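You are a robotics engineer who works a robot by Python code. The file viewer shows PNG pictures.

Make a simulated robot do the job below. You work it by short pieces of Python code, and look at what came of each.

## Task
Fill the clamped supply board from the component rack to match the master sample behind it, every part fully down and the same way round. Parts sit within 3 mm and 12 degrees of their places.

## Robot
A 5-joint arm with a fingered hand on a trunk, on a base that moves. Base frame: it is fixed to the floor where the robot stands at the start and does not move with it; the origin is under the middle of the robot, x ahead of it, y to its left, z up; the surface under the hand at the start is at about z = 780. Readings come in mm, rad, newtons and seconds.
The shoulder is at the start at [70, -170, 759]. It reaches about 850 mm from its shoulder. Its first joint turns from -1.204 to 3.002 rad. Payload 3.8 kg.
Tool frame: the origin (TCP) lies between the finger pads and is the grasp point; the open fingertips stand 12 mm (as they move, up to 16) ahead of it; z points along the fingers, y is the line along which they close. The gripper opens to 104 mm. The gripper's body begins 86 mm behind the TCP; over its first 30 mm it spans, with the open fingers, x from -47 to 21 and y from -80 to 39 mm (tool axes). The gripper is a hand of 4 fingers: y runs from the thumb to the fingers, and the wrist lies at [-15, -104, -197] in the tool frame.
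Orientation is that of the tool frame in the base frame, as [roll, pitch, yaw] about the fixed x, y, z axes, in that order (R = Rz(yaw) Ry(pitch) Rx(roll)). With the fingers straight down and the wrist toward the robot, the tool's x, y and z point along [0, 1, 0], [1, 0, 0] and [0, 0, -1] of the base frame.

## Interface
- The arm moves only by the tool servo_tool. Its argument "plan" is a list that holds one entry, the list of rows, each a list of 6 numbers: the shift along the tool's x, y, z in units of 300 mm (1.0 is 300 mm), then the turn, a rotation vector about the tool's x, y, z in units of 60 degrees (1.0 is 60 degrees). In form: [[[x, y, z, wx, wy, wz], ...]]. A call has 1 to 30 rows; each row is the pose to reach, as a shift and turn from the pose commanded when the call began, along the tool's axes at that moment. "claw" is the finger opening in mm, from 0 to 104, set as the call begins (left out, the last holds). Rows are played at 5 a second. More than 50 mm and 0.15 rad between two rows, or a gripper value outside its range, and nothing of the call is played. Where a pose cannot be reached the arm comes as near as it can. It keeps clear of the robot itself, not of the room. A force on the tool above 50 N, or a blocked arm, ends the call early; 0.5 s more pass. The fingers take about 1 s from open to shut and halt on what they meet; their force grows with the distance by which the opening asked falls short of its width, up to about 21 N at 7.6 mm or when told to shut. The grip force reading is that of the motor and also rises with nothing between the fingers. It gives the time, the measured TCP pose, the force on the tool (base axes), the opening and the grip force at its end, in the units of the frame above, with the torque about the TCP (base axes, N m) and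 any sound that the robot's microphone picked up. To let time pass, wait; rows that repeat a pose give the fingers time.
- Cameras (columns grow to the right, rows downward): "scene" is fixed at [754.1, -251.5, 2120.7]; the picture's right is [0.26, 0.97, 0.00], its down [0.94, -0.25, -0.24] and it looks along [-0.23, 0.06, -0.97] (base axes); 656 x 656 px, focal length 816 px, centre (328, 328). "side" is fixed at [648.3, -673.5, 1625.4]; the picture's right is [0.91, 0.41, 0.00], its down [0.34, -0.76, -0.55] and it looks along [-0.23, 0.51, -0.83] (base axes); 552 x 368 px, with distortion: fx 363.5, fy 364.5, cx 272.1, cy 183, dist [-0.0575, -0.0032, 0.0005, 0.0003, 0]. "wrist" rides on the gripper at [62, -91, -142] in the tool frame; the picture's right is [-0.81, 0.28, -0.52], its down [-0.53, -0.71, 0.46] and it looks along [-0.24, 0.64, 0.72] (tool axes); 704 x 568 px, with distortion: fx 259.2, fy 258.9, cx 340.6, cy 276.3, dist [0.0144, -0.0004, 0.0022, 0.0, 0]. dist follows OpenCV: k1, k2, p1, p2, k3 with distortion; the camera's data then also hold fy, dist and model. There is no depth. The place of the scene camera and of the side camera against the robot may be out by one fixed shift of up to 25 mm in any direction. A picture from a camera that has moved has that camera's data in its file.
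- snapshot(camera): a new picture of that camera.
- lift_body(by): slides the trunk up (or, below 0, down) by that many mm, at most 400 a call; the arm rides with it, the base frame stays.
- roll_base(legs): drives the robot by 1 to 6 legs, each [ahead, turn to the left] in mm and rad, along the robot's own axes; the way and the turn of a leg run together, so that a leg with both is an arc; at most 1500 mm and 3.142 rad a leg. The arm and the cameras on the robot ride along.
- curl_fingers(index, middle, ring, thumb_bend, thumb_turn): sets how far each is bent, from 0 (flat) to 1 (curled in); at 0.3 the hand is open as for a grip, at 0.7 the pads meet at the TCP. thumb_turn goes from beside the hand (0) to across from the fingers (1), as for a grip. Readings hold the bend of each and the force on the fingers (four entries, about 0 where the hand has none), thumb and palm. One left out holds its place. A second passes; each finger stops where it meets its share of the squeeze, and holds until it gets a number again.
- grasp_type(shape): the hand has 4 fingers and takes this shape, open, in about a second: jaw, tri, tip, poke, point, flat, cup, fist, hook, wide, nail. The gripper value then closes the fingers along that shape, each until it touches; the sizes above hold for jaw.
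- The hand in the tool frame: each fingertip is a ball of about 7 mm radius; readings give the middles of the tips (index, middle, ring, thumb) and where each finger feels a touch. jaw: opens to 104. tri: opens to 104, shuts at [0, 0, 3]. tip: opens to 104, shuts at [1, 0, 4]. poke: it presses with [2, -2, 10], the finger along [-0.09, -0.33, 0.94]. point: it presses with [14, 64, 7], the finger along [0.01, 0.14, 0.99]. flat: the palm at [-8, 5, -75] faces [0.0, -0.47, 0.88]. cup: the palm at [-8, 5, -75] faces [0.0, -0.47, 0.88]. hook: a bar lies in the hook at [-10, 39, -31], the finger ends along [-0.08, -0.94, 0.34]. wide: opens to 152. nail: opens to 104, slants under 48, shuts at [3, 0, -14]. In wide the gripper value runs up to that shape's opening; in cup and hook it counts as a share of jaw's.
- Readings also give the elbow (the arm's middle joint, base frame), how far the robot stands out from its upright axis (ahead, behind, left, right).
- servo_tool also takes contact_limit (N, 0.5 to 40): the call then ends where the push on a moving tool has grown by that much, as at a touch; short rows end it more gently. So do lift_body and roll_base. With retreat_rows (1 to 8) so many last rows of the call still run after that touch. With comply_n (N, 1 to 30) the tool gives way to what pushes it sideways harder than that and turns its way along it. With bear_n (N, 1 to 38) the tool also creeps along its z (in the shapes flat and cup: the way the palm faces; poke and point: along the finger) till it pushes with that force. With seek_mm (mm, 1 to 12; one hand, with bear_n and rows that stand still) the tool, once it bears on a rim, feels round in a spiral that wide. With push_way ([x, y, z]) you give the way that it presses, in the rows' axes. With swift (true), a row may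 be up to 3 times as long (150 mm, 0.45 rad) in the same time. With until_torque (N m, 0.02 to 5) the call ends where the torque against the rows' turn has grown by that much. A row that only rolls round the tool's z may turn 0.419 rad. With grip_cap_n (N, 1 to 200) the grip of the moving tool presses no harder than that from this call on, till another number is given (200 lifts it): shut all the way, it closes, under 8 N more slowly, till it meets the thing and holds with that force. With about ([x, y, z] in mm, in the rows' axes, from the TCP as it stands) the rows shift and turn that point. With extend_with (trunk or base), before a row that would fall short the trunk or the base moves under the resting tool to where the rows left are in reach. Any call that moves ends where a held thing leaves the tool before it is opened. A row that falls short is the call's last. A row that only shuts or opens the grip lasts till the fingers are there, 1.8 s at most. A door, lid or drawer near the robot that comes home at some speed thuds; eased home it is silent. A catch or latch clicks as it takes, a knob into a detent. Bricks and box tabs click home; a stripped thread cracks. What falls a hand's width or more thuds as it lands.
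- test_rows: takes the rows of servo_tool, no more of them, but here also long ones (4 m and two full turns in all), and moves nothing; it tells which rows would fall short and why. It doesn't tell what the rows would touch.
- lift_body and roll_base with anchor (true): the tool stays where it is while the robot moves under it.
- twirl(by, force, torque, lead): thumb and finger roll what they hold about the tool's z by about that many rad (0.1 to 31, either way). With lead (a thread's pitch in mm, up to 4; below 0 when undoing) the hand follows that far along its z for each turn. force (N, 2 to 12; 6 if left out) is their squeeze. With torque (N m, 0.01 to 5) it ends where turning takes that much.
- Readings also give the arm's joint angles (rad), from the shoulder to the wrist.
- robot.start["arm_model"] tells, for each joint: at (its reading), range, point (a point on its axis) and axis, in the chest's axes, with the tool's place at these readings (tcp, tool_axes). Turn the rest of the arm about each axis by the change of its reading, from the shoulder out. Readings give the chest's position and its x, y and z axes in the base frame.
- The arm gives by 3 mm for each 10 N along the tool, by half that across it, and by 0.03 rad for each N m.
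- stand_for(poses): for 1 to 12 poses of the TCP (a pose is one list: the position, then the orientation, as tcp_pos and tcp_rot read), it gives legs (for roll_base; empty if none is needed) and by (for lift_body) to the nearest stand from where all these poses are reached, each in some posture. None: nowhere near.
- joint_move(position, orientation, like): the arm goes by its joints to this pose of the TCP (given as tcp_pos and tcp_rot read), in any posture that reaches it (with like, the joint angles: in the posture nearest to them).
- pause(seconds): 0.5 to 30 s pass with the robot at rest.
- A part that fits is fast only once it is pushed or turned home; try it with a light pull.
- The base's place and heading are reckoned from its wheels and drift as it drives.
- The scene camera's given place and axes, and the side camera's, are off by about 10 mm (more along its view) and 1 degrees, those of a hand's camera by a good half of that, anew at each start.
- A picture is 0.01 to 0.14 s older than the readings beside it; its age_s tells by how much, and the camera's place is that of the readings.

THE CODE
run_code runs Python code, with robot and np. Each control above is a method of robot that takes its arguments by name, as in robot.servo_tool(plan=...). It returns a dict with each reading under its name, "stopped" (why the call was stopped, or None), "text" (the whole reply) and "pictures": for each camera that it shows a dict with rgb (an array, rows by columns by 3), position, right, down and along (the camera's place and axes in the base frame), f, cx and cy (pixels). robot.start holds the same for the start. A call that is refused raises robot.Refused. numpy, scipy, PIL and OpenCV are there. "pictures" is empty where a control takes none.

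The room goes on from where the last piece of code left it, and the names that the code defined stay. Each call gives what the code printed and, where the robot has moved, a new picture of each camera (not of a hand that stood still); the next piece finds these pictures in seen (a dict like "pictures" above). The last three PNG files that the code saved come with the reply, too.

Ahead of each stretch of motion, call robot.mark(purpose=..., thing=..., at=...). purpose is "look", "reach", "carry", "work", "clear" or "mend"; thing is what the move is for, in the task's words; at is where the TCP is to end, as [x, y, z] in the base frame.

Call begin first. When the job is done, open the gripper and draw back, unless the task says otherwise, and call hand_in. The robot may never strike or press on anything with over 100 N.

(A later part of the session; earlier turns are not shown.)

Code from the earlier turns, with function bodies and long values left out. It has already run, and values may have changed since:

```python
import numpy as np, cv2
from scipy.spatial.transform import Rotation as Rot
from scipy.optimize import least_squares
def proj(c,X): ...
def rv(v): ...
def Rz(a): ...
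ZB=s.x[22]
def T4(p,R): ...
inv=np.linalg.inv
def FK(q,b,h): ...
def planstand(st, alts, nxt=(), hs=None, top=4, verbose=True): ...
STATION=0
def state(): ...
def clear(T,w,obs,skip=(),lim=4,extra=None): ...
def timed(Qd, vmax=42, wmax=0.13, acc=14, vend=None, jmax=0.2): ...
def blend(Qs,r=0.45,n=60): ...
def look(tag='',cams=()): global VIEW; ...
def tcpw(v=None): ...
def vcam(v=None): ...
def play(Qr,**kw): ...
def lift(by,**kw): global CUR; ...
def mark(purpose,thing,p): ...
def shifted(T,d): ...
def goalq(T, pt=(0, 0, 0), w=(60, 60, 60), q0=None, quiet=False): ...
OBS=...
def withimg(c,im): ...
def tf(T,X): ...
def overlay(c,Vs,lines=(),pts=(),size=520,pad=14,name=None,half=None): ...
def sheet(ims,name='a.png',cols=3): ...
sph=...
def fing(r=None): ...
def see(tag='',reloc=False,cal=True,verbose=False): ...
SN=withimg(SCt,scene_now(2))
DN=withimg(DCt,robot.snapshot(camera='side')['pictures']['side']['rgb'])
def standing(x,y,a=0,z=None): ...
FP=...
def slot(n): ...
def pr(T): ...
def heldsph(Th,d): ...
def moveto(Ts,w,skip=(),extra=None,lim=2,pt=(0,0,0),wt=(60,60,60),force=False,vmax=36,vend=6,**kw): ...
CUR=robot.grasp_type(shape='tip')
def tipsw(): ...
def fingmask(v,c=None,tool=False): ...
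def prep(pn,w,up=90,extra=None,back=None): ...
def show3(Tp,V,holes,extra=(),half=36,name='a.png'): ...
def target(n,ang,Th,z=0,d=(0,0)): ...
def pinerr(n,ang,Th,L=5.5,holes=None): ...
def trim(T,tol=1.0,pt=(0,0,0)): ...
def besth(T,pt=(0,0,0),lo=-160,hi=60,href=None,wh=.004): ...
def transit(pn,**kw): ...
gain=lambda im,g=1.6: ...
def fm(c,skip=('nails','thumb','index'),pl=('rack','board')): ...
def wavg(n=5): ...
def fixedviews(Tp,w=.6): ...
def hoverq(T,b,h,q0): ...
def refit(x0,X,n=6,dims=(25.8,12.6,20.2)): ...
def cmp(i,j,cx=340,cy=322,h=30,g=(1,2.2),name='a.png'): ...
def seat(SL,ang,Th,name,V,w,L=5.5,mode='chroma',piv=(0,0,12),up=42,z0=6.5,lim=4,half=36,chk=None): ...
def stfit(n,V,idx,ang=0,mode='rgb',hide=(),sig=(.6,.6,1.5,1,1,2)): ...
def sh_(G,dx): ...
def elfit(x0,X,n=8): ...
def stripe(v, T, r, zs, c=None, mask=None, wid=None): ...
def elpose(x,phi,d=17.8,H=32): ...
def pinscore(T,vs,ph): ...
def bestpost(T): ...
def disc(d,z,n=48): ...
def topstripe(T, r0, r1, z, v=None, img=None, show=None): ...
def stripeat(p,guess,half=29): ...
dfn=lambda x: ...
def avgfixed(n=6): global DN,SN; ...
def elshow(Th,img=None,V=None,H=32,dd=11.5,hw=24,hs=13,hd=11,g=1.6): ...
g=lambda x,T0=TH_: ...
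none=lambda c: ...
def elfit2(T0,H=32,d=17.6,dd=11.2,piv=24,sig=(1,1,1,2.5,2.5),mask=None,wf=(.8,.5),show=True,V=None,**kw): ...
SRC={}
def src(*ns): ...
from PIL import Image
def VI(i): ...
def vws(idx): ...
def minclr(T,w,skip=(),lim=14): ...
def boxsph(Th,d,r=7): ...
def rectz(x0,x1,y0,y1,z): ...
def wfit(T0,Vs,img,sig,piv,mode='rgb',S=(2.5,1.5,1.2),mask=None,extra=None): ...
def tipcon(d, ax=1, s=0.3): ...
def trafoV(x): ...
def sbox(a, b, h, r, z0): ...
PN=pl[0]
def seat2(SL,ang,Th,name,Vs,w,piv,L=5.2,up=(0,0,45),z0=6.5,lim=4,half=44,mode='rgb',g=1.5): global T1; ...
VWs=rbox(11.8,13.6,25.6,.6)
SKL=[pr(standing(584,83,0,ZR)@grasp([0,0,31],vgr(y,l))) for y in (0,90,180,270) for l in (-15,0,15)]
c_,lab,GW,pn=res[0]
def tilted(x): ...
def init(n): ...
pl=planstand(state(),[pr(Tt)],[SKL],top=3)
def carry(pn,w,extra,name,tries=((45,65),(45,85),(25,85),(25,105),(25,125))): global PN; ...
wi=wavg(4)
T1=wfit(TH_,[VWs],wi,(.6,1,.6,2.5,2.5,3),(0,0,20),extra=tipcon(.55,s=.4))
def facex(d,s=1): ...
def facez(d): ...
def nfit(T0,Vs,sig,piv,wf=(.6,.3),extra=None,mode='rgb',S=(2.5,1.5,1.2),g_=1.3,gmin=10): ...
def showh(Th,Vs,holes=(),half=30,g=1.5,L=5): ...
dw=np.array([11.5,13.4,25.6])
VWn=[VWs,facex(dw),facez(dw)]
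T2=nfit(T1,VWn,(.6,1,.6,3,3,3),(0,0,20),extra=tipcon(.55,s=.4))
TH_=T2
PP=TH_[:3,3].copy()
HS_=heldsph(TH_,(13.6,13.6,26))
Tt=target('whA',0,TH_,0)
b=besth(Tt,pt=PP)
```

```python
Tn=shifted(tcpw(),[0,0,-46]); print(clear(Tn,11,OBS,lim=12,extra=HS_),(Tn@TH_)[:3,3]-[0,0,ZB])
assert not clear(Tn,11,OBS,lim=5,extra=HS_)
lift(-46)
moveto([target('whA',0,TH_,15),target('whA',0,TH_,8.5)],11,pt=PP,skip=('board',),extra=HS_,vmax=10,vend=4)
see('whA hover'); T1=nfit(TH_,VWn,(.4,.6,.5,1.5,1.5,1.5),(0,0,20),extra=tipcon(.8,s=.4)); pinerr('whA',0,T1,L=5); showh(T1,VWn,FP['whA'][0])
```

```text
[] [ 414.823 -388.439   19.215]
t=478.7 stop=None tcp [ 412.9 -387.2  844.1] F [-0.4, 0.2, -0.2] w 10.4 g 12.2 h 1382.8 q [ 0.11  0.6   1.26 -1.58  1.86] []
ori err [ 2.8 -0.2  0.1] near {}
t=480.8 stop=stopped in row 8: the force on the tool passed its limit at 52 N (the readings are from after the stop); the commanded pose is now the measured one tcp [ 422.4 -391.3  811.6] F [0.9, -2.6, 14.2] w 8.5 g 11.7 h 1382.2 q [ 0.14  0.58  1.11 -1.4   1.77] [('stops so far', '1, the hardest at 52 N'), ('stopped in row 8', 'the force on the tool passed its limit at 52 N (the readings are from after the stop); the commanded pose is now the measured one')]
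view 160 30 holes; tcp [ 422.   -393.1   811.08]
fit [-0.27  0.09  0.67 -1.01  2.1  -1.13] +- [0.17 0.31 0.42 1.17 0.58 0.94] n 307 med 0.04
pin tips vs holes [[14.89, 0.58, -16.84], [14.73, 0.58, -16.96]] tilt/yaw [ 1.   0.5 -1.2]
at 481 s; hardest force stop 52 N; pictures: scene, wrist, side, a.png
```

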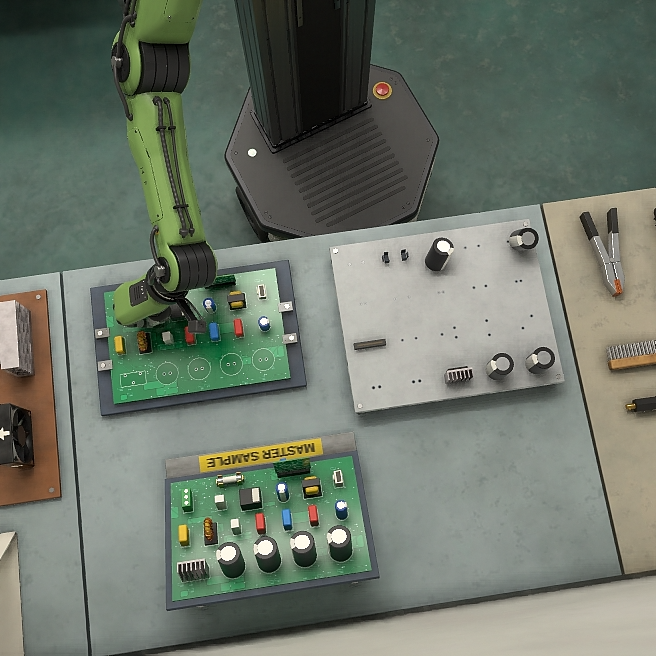

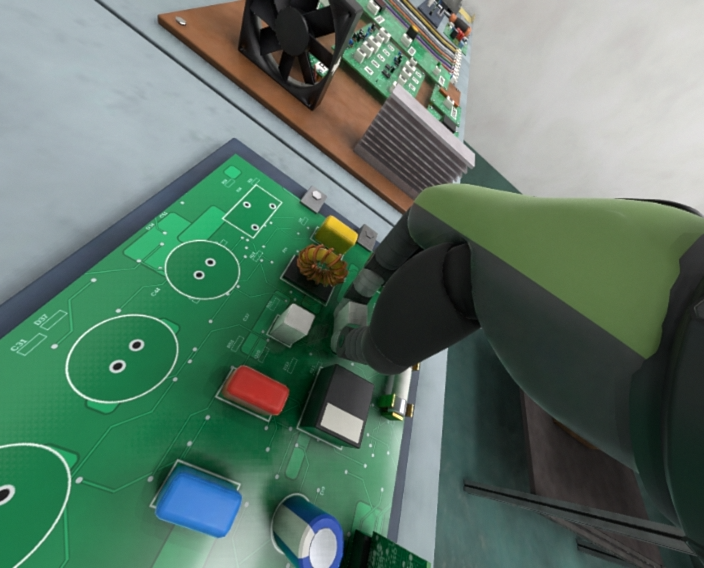

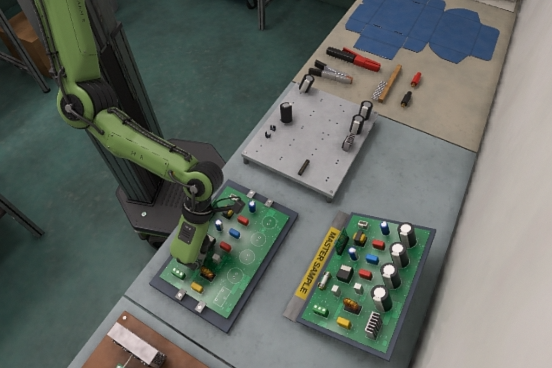

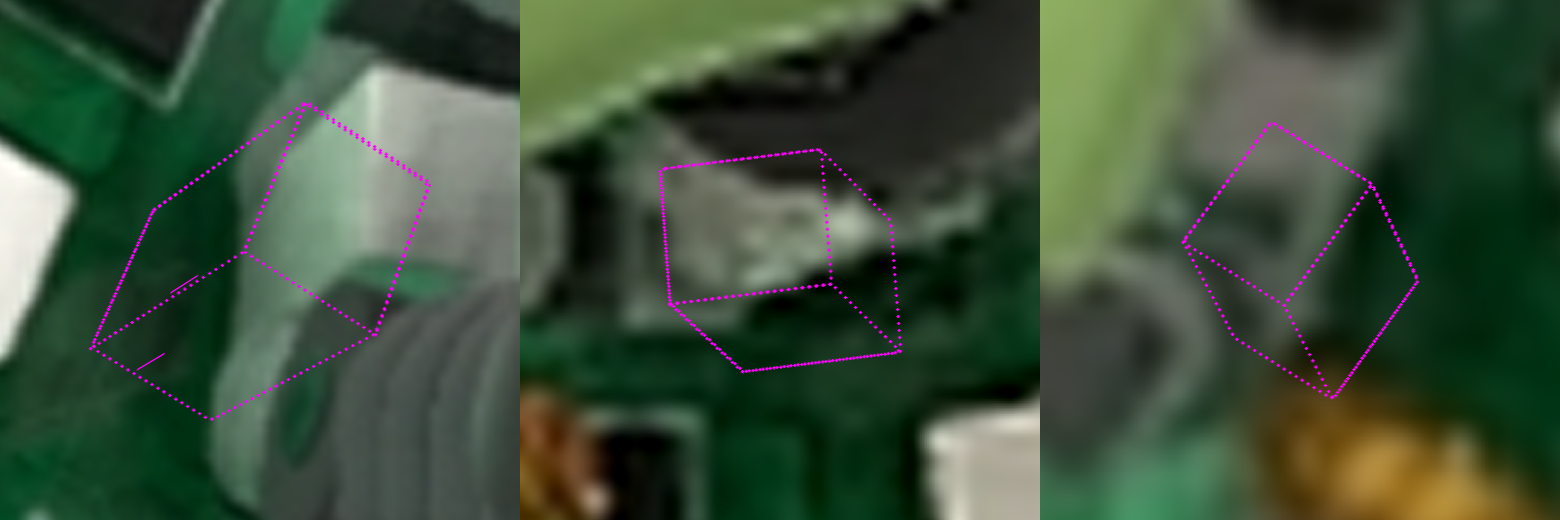

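```python
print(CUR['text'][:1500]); src('rel_rows','rows_of','wik','timed','blend','servo','state','tcpw','besth'); fing()
```

```text
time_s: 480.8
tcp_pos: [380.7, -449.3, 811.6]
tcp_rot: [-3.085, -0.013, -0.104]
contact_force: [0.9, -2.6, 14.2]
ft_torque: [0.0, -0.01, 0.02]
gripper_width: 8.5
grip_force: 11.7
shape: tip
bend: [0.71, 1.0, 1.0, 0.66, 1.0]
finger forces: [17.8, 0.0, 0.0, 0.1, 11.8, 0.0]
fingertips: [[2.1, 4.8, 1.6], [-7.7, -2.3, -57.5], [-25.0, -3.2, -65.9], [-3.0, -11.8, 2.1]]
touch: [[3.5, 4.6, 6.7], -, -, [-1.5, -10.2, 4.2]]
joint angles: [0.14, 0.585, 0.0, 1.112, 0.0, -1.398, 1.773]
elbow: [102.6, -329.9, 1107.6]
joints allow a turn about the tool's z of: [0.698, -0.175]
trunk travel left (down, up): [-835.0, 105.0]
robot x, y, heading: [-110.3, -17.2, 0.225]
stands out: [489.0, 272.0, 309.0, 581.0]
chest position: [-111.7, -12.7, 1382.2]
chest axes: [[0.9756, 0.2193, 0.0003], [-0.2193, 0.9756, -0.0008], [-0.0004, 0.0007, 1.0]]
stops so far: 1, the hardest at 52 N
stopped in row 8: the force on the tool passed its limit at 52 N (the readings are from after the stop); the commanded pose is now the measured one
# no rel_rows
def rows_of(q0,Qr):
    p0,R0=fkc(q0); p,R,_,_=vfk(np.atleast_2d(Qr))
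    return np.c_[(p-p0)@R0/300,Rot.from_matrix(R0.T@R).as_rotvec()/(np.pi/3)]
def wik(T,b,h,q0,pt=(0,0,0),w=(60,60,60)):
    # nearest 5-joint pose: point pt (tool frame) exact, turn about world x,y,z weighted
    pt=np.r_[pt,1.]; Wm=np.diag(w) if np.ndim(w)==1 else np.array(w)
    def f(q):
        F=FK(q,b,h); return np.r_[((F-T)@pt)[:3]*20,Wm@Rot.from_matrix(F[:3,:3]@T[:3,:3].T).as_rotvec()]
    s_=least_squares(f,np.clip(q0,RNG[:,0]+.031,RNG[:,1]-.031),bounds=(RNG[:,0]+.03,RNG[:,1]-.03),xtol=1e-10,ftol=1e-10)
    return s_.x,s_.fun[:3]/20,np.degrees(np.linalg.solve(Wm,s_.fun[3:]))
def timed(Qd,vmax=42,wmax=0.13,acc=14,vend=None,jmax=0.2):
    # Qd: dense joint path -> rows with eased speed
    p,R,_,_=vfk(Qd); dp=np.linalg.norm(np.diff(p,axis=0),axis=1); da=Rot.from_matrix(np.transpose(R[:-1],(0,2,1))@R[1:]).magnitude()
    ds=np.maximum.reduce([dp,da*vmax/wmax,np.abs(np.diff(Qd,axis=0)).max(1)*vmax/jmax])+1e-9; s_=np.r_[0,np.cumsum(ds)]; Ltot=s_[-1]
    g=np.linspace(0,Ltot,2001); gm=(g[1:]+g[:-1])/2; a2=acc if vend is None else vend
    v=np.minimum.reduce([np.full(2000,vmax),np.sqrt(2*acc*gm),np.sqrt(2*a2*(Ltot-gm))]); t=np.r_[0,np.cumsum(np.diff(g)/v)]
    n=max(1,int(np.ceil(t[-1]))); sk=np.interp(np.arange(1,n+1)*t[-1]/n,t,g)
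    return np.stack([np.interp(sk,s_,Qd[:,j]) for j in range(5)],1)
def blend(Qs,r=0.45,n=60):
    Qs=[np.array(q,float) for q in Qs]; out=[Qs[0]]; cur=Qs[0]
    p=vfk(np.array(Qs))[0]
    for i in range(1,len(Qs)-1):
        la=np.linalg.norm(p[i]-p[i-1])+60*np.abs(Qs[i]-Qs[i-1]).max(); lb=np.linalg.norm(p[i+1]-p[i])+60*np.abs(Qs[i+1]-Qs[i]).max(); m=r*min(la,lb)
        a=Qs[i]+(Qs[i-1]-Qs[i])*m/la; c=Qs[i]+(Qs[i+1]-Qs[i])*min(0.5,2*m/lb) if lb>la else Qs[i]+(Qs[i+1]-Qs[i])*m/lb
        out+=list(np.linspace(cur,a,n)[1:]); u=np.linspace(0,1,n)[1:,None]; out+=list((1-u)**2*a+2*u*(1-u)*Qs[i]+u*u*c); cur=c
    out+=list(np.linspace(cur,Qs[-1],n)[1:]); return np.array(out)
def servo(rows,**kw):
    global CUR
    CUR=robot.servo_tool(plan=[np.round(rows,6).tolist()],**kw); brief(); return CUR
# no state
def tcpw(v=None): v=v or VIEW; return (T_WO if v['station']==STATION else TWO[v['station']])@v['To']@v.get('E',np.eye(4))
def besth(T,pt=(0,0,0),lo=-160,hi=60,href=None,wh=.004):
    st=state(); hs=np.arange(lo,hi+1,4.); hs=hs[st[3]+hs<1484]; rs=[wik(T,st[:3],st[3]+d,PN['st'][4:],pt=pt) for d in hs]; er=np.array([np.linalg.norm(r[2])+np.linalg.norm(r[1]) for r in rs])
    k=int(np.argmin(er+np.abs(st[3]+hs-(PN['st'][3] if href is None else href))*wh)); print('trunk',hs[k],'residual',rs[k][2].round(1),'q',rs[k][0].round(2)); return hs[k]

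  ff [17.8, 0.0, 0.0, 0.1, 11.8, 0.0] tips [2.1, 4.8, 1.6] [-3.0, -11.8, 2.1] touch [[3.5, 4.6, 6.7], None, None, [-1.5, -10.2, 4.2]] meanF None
at 481 s; pictures: none, as the robot has not moved
```

```python
_goalq=goalq
def fresh():
    st=state(); v=VIEW; a=FK(st[4:],st[:3],st[3]); s0=v['st']; b=FK(s0[4:],s0[:3],s0[3])
    return v['station']==STATION and np.abs(a[:3,3]-b[:3,3]).max()<3 and np.abs(a[:3,:3]-b[:3,:3]).max()<.03
def goalq(T,pt=(0,0,0),w=(60,60,60),q0=None,quiet=False):
    if not fresh(): print('stale view, looking again'); see('refresh')
    return _goalq(T,pt=pt,w=w,q0=q0,quiet=quiet)
print(fresh(),np.array(VIEW['st']).round(2))
avgfixed(8); wi=wavg(6)
def zoom(im,cx,cy,h,size=700,g=1.):
    s=size/(2*h); return cv2.warpAffine(gain(im,g).astype(np.uint8),np.array([[s,0,size/2-cx*s],[0,s,size/2-cy*s]]),(size,size),flags=cv2.INTER_CUBIC)
X=tcpw()[:3,3]+[0,0,10]; us=proj(SN,X)[0]; ud=proj(DN,X)[0]
Image.fromarray(zoom(wi,350,320,60,1000,1.9)).save('a.png')
sheet([zoom(SN['rgb'],*us,26,700,1.6),zoom(DN['rgb'],*ud,22,700,1.9)],name='b.png',cols=2); tipsw()
```

```text
True [-117.36  -14.82    0.34 1382.2     0.14    0.58    1.11   -1.4     1.77]
tips [[424.2, -397.8, 8.8], [418.9, -381.2, 9.2]]
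at 481 s; pictures: a.png, b.png
```

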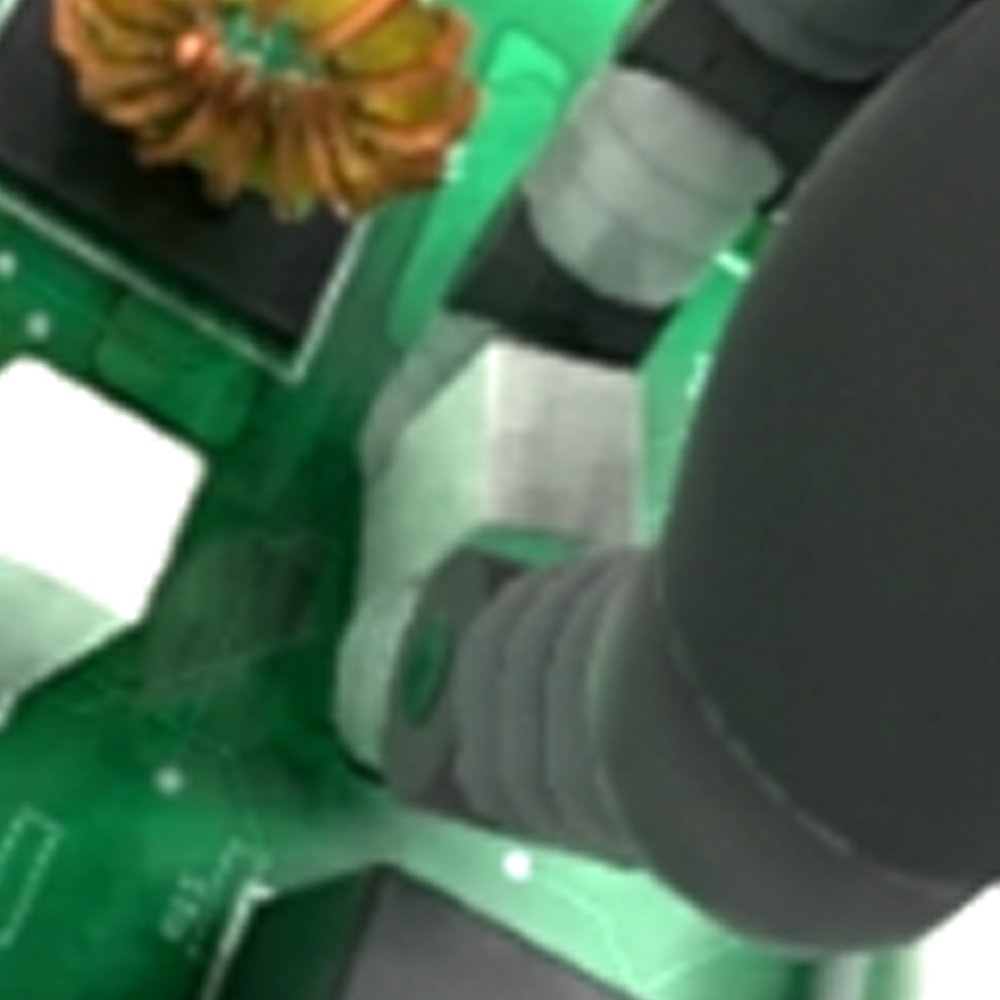

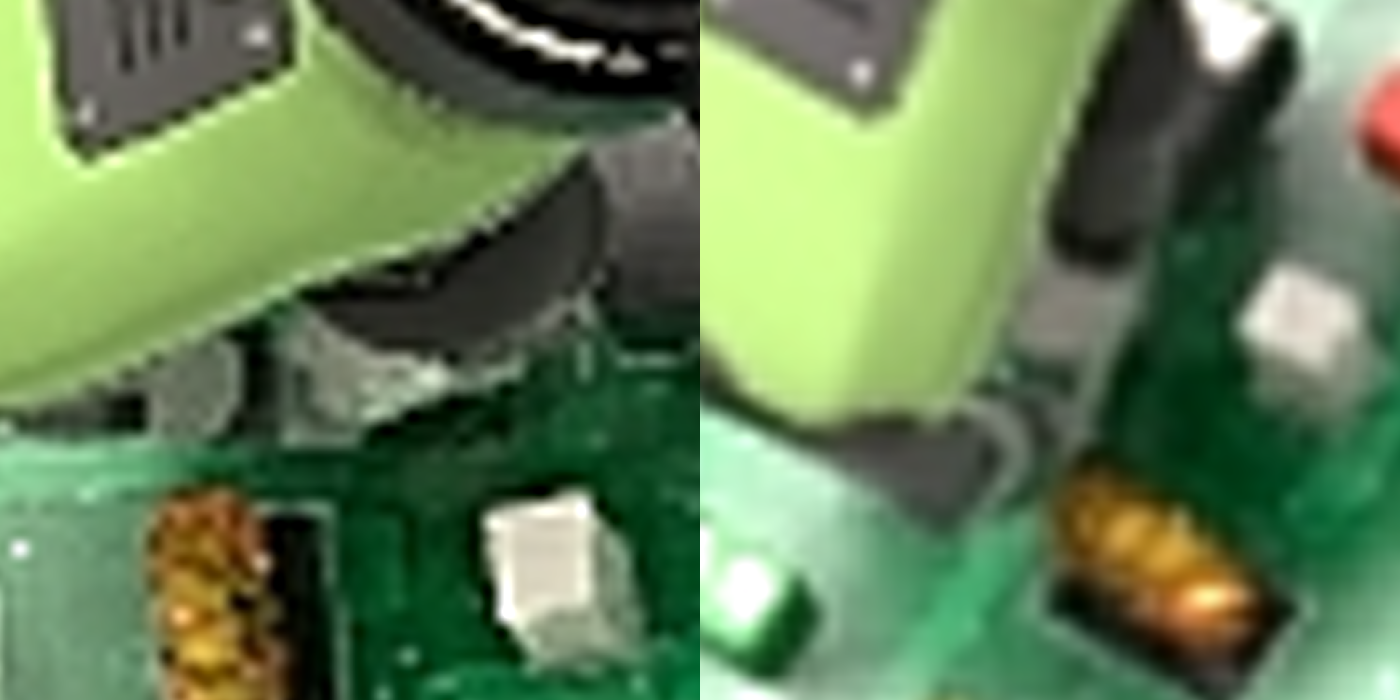

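```python
cw=withimg(vcam(),wi); z2=lambda u,v:np.array([350+(u-500)*.12,320+(v-500)*.12]); a,b,h=11.6/2,13.5/2,25.6
def ld(c,P,Q,u):
    p,q=proj(c,np.array([P,Q])); n=np.array([q[1]-p[1],p[0]-q[0]]); return (u-p)@n/np.linalg.norm(n)
sol=[]
for yaw0 in (0,-30,30,60,-60,90):
  for rx in (-25,0,25):
    def f(x):
        T=T4([x[0],x[1],ZB+x[2]],rv(np.radians([x[3],x[4],0]))@Rz(np.radians(x[5]))); aa,bb=(a,b) if abs(yaw0)<89 else (b,a)
        if abs(yaw0)>89: T=T@T4([0,0,0],Rz(-np.pi/2))
        A,B,A2,B2,A0,A20=tf(T,[[aa,-bb,h],[-aa,-bb,h],[aa,bb,h],[-aa,bb,h],[aa,-bb,0],[aa,bb,0]]); C=tf(T,[0,0,h])
        r=[*(proj(cw,A)[0]-z2(493,341))/.3,*(proj(cw,B)[0]-z2(642,372))/.3,ld(cw,A,A2,z2(490,525))/.3,ld(cw,B,B2,z2(645,540))/.3,ld(cw,A,A0,z2(400,428))/.3,ld(cw,A0,A20,z2(360,560))/1.5]
        r+=list((proj(DN,C)[0]-(ud+(np.array([372,305])-350)*44/700))/.6)
        return np.array(r+[(x[2]-4)/3,x[3]/30,x[4]/30])
    s=least_squares(f,[421,-391,4,rx,0,yaw0]); sol.append((round(s.cost,2),yaw0,s.x.round(1).tolist()))
sol.sort(); print(*sol[:6],sep='\n'); print(*[s for s in sol if s[1]==90][:1])
x=sol[0][2]; Tp=T4([x[0],x[1],ZB+x[2]],rv(np.radians([x[3],x[4],0]))@Rz(np.radians(x[5]))); T3=inv(tcpw())@Tp
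T4_=nfit(T3,VWn,(1.5,1.5,1.5,4,4,4),(0,0,20),g_=1.9,wf=(.3,.3)); Tp=tcpw()@T4_
print(Tp.round(2)); print('pins',(tf(Tp,[[0,3.75,-5],[0,-3.75,-5]])-[0,0,ZB]).round(1),'base corners z',(tf(Tp,rectz(-a,a,-b,b,0))[:,2]-ZB).round(1)); print('tips in part',tf(inv(T4_),VIEW['tips'][[0,3]]).round(1))
showh(T4_,VWn,FP['whA'][0],half=34,g=1.9)
```

```text
(np.float64(1.26), -60, [421.4, -390.3, 6.1, -1.3, 6.9, 18.8])
(np.float64(1.26), -60, [421.4, -390.3, 6.1, -1.3, 6.9, 18.8])
(np.float64(1.26), -60, [421.4, -390.3, 6.1, -1.3, 6.9, 18.8])
(np.float64(1.26), -30, [421.4, -390.3, 6.1, -1.3, 6.9, 18.8])
(np.float64(1.26), -30, [421.4, -390.3, 6.1, -1.3, 6.9, 18.8])
(np.float64(1.26), -30, [421.4, -390.3, 6.1, -1.3, 6.9, 18.8])
(np.float64(42.01), 90, [419.9, -393.0, 0.6, 3.3, 5.4, 108.3])
fit [-0.52 -0.53 -0.77  0.96  0.78 -0.44] +- [0.33 0.36 0.7  0.55 0.3  0.68] n 329 med 0.02
[[   0.94   -0.31    0.14  420.63]
 [   0.31    0.95    0.01 -390.75]
 [  -0.13    0.03    0.99  805.86]
 [   0.      0.      0.      1.  ]]
pins [[ 418.8 -387.2    0.6]
 [ 421.1 -394.4    0.4]] base corners z [6.  4.4 4.9 6.4]
tips in part [[ 0.7 -7.7  3.8]
 [ 0.8  9.7  3.6]]
at 481 s; pictures: a.png
```

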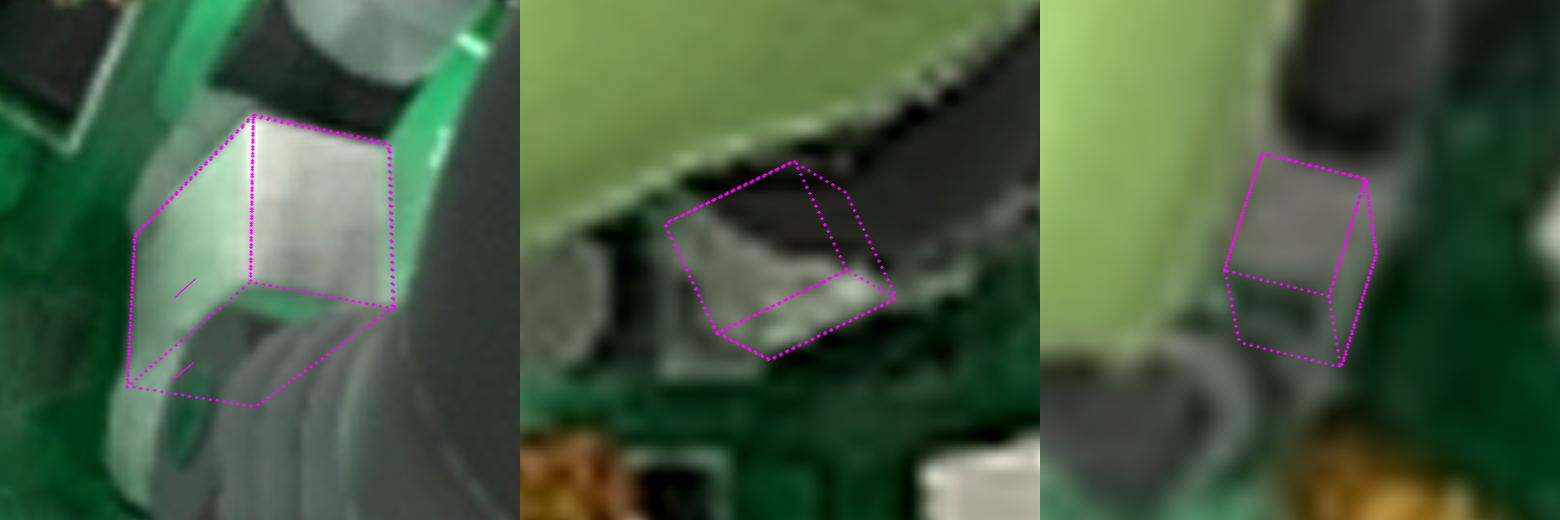

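```python
Tw=tcpw(); tp=VIEW['tips']; c=withimg(vcam(),gain(wi,1.9))
v9=VI(159); c9=vcam(v9); c9=withimg(c9,gain(c9['rgb'],1.6)); T9=tcpw(v9)
sheet([overlay(c,[tf(Tw,tp[0]+7*sph),tf(Tw,tp[3]+7*sph),tf(Tw@T4_,VWs)],half=40,size=750),overlay(c9,[tf(T9,v9['tips'][0]+7*sph),tf(T9,v9['tips'][3]+7*sph),tf(T9@T2,VWs)],half=40,size=750)],cols=2)
print(tf(inv(T4_),np.array([[3.5,4.6,6.7],[-1.5,-10.2,4.2]])).round(1), (tf(Tw,np.array([[3.5,4.6,6.7],[-1.5,-10.2,4.2]]))[:,2]-ZB).round(1))
```

```text
[[ 2.9 -7.8 -1. ]
 [ 2.1  7.8  1.6]] [3.8 7. ]
at 481 s; pictures: a.png
```

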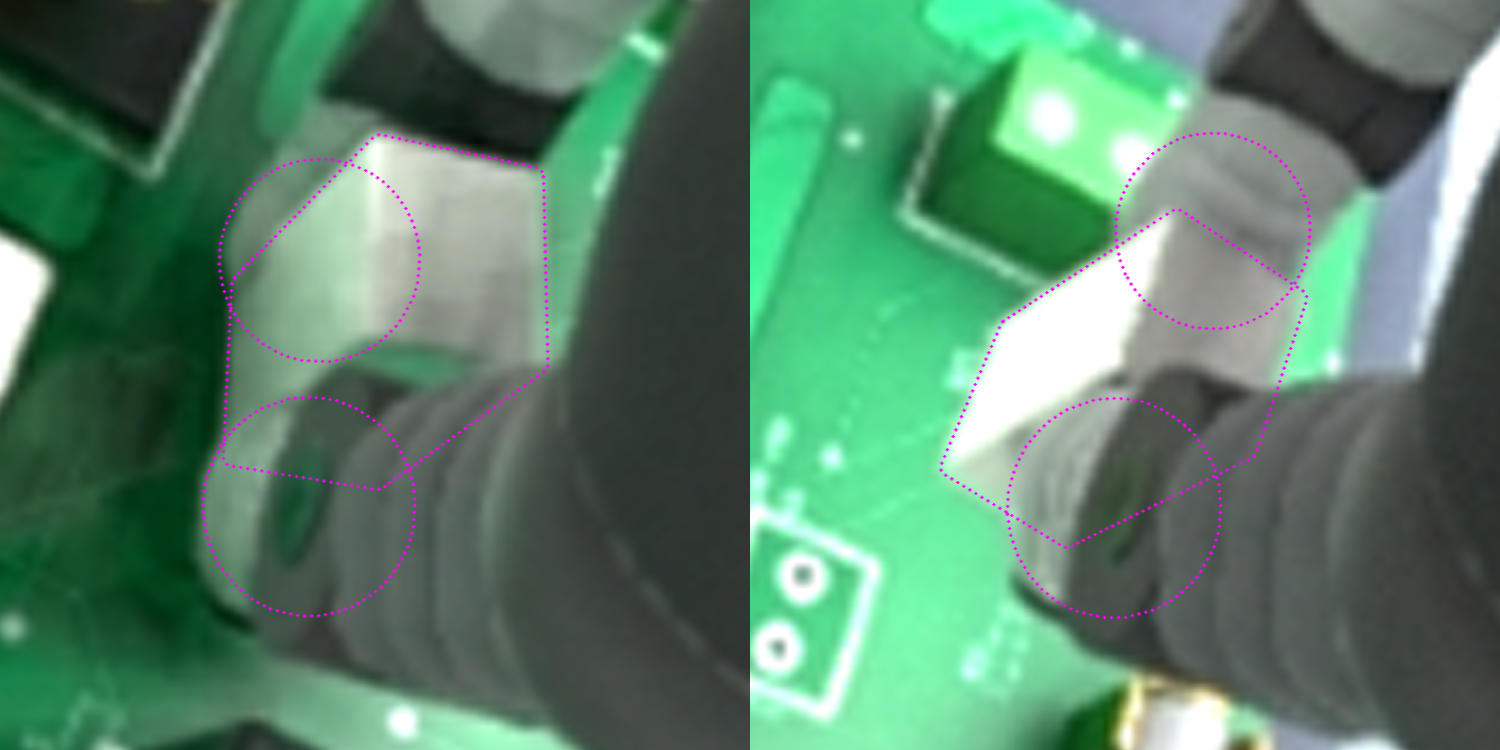

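```python
Tn=shifted(tcpw(),[0,0,7]); mark('mend','white capacitor',Tn[:3,3])
q=goalq(Tn,pt=(0,0,3.6)); st=state(); print((FK(q,st[:3],st[3])[:3,3]-FK(st[4:],st[:3],st[3])[:3,3]).round(2))
play(timed(blend([st[4:],q]),vmax=1.6,acc=1)); fing(); see('eased')
T5=nfit(T4_,VWn,(1.5,1.5,2,5,5,5),(0,0,4),g_=1.9,wf=(.3,.3),S=(4,2.5,1.5,1.2)); Tp=tcpw()@T5
print(Tp.round(2)); print('pins',(tf(Tp,[[0,3.75,-5],[0,-3.75,-5]])-[0,0,ZB]).round(1)); print('tips in part',tf(inv(T5),VIEW['tips'][[0,3]]).round(1))
showh(T5,VWn,FP['whA'][0],half=34,g=1.9)
```

```text
goal err [ 0.  0. -0.] deg [-0.5  0.  -0. ] q [ 0.13  0.59  1.14 -1.43  1.78]
[0.   0.03 7.  ]
t=482.9 stop=None tcp [ 417.8 -394.6  811.4] F [1.3, 0.8, 1.7] w 8.2 g 12.5 h 1382.4 q [ 0.12  0.59  1.13 -1.41  1.78] [('stops so far', '1, the hardest at 52 N')]
  ff [9.5, 0.1, 0.1, 0.0, 10.0, 0.0] tips [2.4, 5.7, 3.6] [-3.0, -11.8, 2.1] touch [[1.9, 5.7, 3.2], None, None, [-0.9, -7.7, 1.6]] meanF None
view 161 31 holes; tcp [ 416.97 -394.7   811.81]
fit [ 1.44  0.11  2.13  1.21 -5.75 -3.31] +- [0.28 0.4  0.71 0.5  0.23 0.46] n 349 med 0.05
[[   0.97   -0.26    0.05  417.56]
 [   0.26    0.97   -0.03 -391.59]
 [  -0.04    0.04    1.    808.46]
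 [   0.      0.      0.      1.  ]]
pins [[ 416.3 -387.8    3.2]
 [ 418.3 -395.1    2.9]]
tips in part [[-0.3 -8.8 -0.1]
 [-1.4  9.5  1.3]]
at 483 s; pictures: scene, wrist, side, a.png
```

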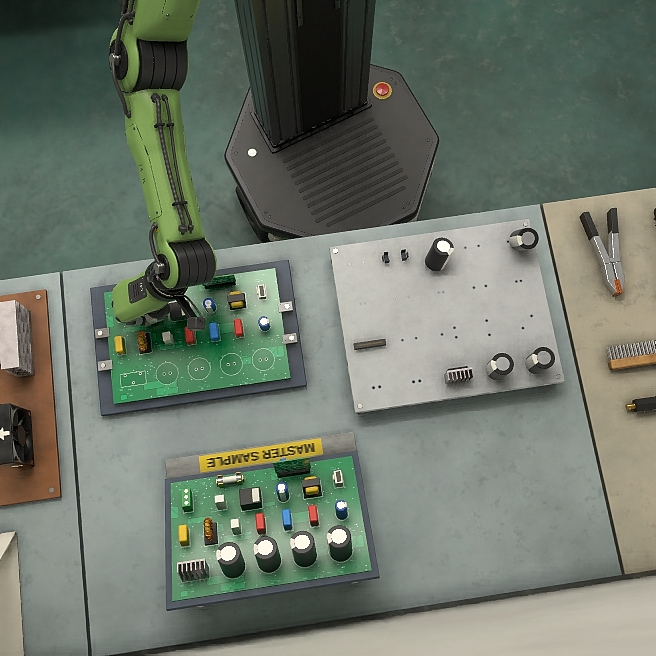

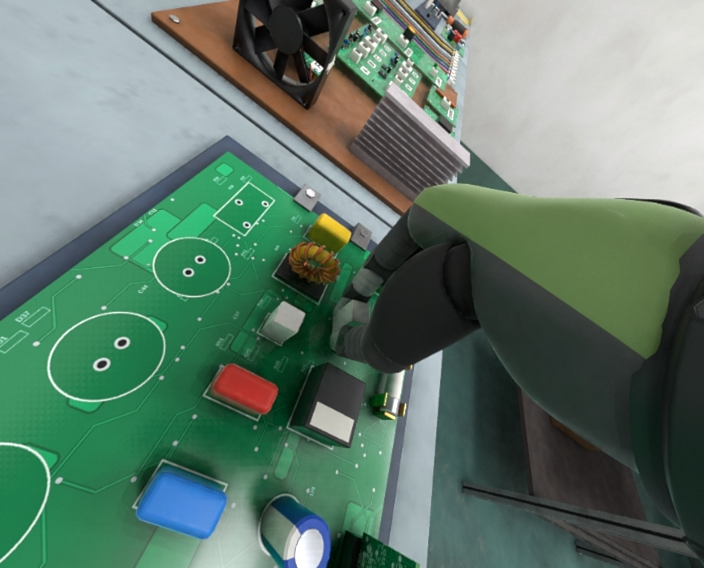

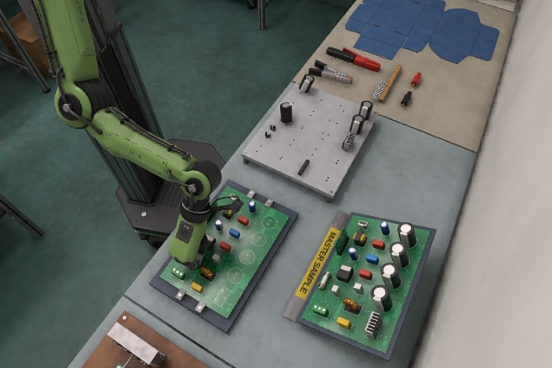

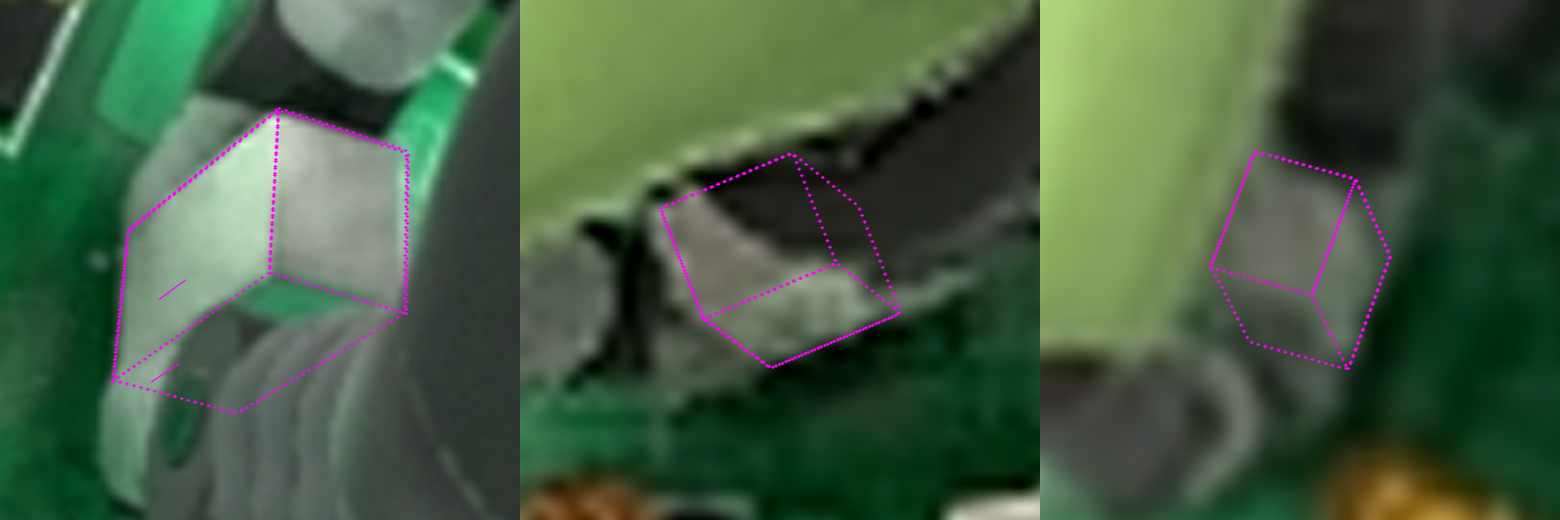

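```python
Tn=shifted(tcpw(),[0,0,4]); mark('mend','white capacitor',Tn[:3,3])
q=goalq(Tn,pt=(0,0,3.6)); st=state()
play(timed(blend([st[4:],q]),vmax=1.6,acc=1)); fing(); see('raised')
T6=nfit(T5,VWn,(1.5,1.5,2,5,5,5),(0,0,4),g_=1.9,wf=(.4,.4),S=(4,2.5,1.5,1.2)); Tp=tcpw()@T6
print(Tp.round(2)); print('pins',(tf(Tp,[[0,3.75,-5],[0,-3.75,-5]])-[0,0,ZB]).round(1)); print('tips in part',tf(inv(T6),VIEW['tips'][[0,3]]).round(1))
showh(T6,VWn,FP['whA'][0],half=34,g=1.9)
```

```text
goal err [ 0.  0. -0.] deg [-0.3  0.  -0. ] q [ 0.12  0.59  1.15 -1.42  1.78]
t=484.0 stop=None tcp [ 417.2 -396.9  814.7] F [-0.5, 0.1, 0.1] w 8.2 g 12.9 h 1382.3 q [ 0.12  0.59  1.15 -1.42  1.78] [('stops so far', '1, the hardest at 52 N')]
  ff [9.7, 0.0, 0.0, 0.0, 9.5, 0.0] tips [2.4, 5.7, 3.6] [-3.0, -11.8, 2.1] touch [[1.4, 4.7, 2.6], None, None, [-1.7, -7.8, 2.0]] meanF None
view 162 32 holes; tcp [ 416.09 -396.32  814.89]
fit [-1.   -1.09 -2.02  0.92  0.95  2.01] +- [0.29 0.42 0.62 0.46 0.2  0.46] n 345 med 0.04
[[   0.95   -0.29    0.07  415.79]
 [   0.29    0.96   -0.04 -394.44]
 [  -0.06    0.06    1.    809.51]
 [   0.      0.      0.      1.  ]]
pins [[ 414.3 -390.7    4.3]
 [ 416.5 -397.8    3.9]]
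tips in part [[ 0.4 -7.8  2. ]
 [-0.  10.6  3.2]]
at 484 s; pictures: scene, wrist, side, a.png
```

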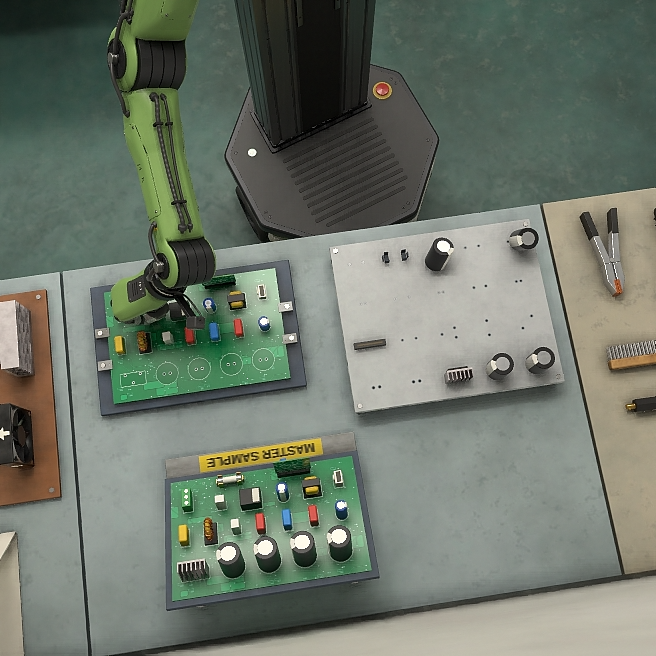

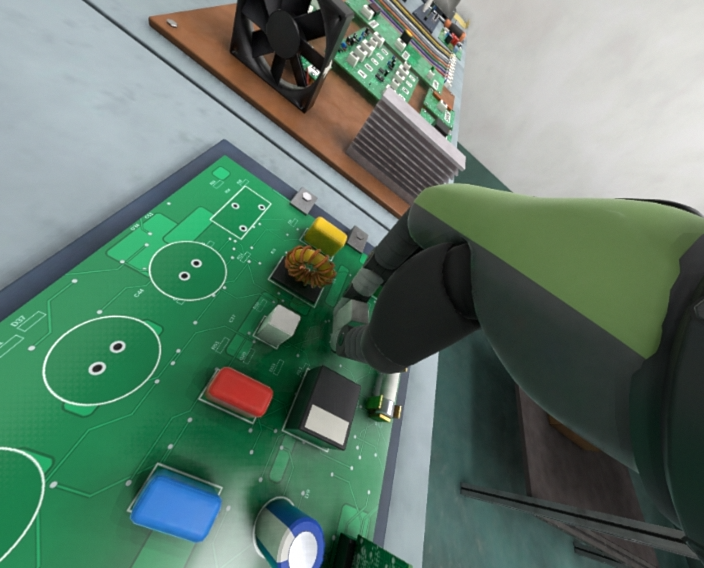

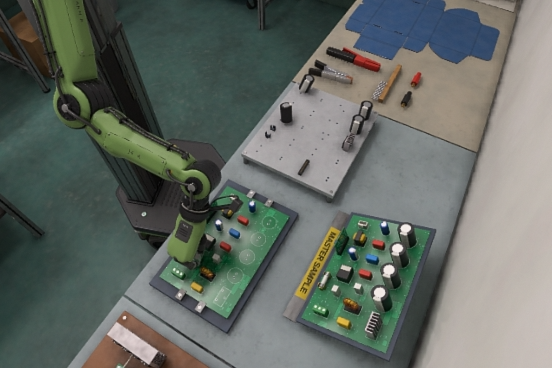

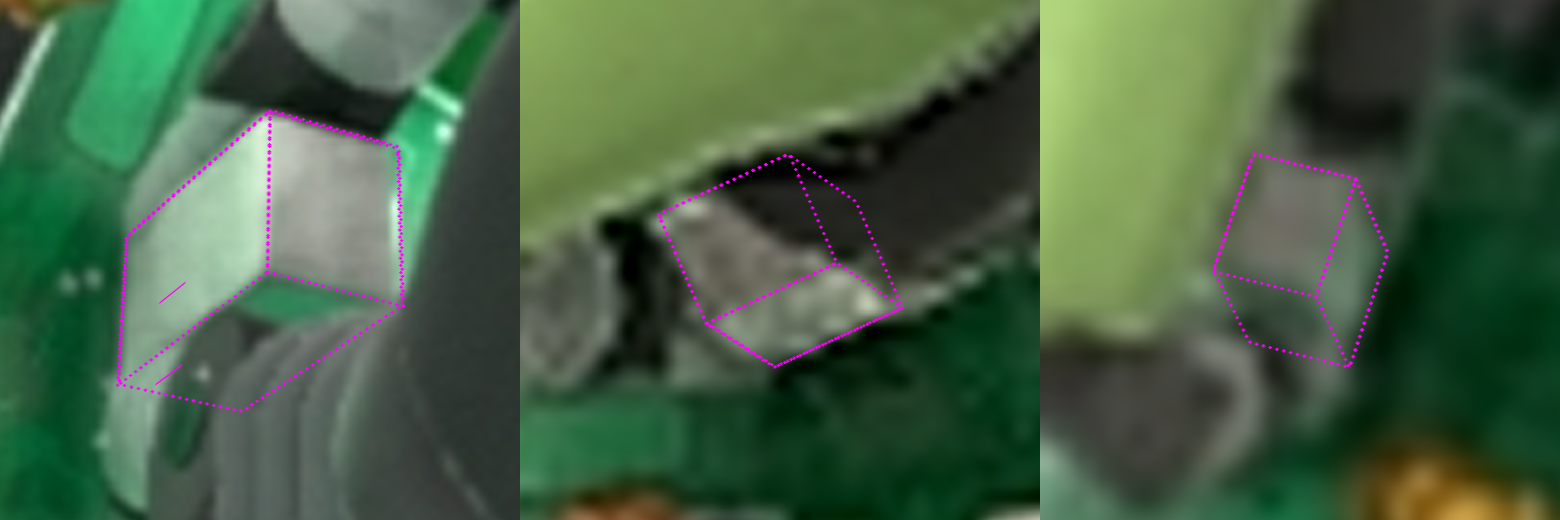

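```python
Tb=standing(*slot('whB'),90,ZB); 
def facey(d,s=1): return np.array([[a*d[0]/2,s*d[1]/2,z] for a,z in ((-1,0),(1,0),(1,d[2]),(-1,d[2]))])
avgfixed(12); wi=wavg(8); cw=withimg(vcam(),gain(wi,1.9))
def pfit(T0,Vs,vs,sig,piv=(0,0,12),S=(2.5,1.5,1.2),extra=None):
    Pv=T4(piv,np.eye(3)); g=lambda x:T0@Pv@T4(x[:3],rv(np.radians(x[3:])))@inv(Pv)
    return g(fitn(lambda x:[tf(g(x),v) for v in Vs],np.zeros(6),sig,vs,S=S,gmin=8,extra=None if extra is None else (lambda x:extra(g(x)))))
Vb=[VWs,facez(dw)]
for vs in ([(withimg(vcam(),wi),None,1)],[(SN,None,1)],[(DN,None,1)]):
    t=pfit(Tb,Vb,vs,(2,2,0.01,.01,.01,2)); print((t[:3,3]-Tb[:3,3]).round(2))
Tp=tcpw()@T6; fv=fixedviews(Tp)
for c,m in ((SN,fv[0][1]),(DN,fv[1][1])):
    t=pfit(Tp,VWn,[(withimg(c,gain(c['rgb'],1.5)),m,1)],(2,2,0.01,.01,.01,.01)); print('held',(t[:3,3]-Tp[:3,3]).round(2))
sheet([overlay(withimg(SN,gain(SN['rgb'],1.7)),[tf(Tp,v) for v in VWn]+[tf(Tb,v) for v in Vb],half=20,size=800),overlay(withimg(DN,gain(DN['rgb'],1.9)),[tf(Tp,v) for v in VWn]+[tf(Tb,v) for v in Vb],half=18,size=800)],cols=2)
Tt=target('whA',0,T6,5); PP=T6[:3,3].copy(); print(Tt.round(2)); print(fm(clear(Tt,21,OBS,lim=12))); goalq(Tt,pt=PP); besth(Tt,pt=PP)
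```

```text
fit [ 0.23  0.57  0.   -0.   -0.    2.61] +- [0.04 0.03 0.01 0.01 0.01 0.41] n 352 med 0.01
[-0.57  0.23  0.  ]
fit [ 0.38  0.48  0.   -0.   -0.    1.29] +- [0.17 0.17 0.01 0.01 0.01 1.44] n 263 med 0.01
[-0.48  0.38  0.  ]
fit [ 0.49  0.35  0.   -0.    0.    0.45] +- [0.24 0.34 0.01 0.01 0.01 1.72] n 250 med 0.01
[-0.35  0.49  0.  ]
fit [-0.18 -0.    0.   -0.    0.   -0.  ] +- [0.27 2.   0.01 0.01 0.01 0.01] n 221 med 0.0
held [-0.17 -0.05  0.01]
fit [-1.17  0.76  0.    0.   -0.    0.  ] +- [0.39 0.53 0.01 0.01 0.01 0.01] n 229 med 0.0
held [-1.33  0.39  0.11]
[[   0.96   -0.28    0.08  408.22]
 [  -0.28   -0.96   -0.02 -394.87]
 [   0.08   -0.01   -1.    810.87]
 [   0.      0.      0.      1.  ]]
[(-2.2, 'thumb', 'B_relay'), (9.5, 'index', 'B_term'), (10.1, 'nails', 'B_relay')]
goal err [-0. -0.  0.] deg [ 2.4 -0.4 -0. ] q [ 0.15  0.57  1.09 -1.51  2.05]
trunk -36.0 residual [-0.  0.  0.] q [ 0.12  0.6   1.25 -1.65  2.06]
at 484 s; pictures: a.png
```

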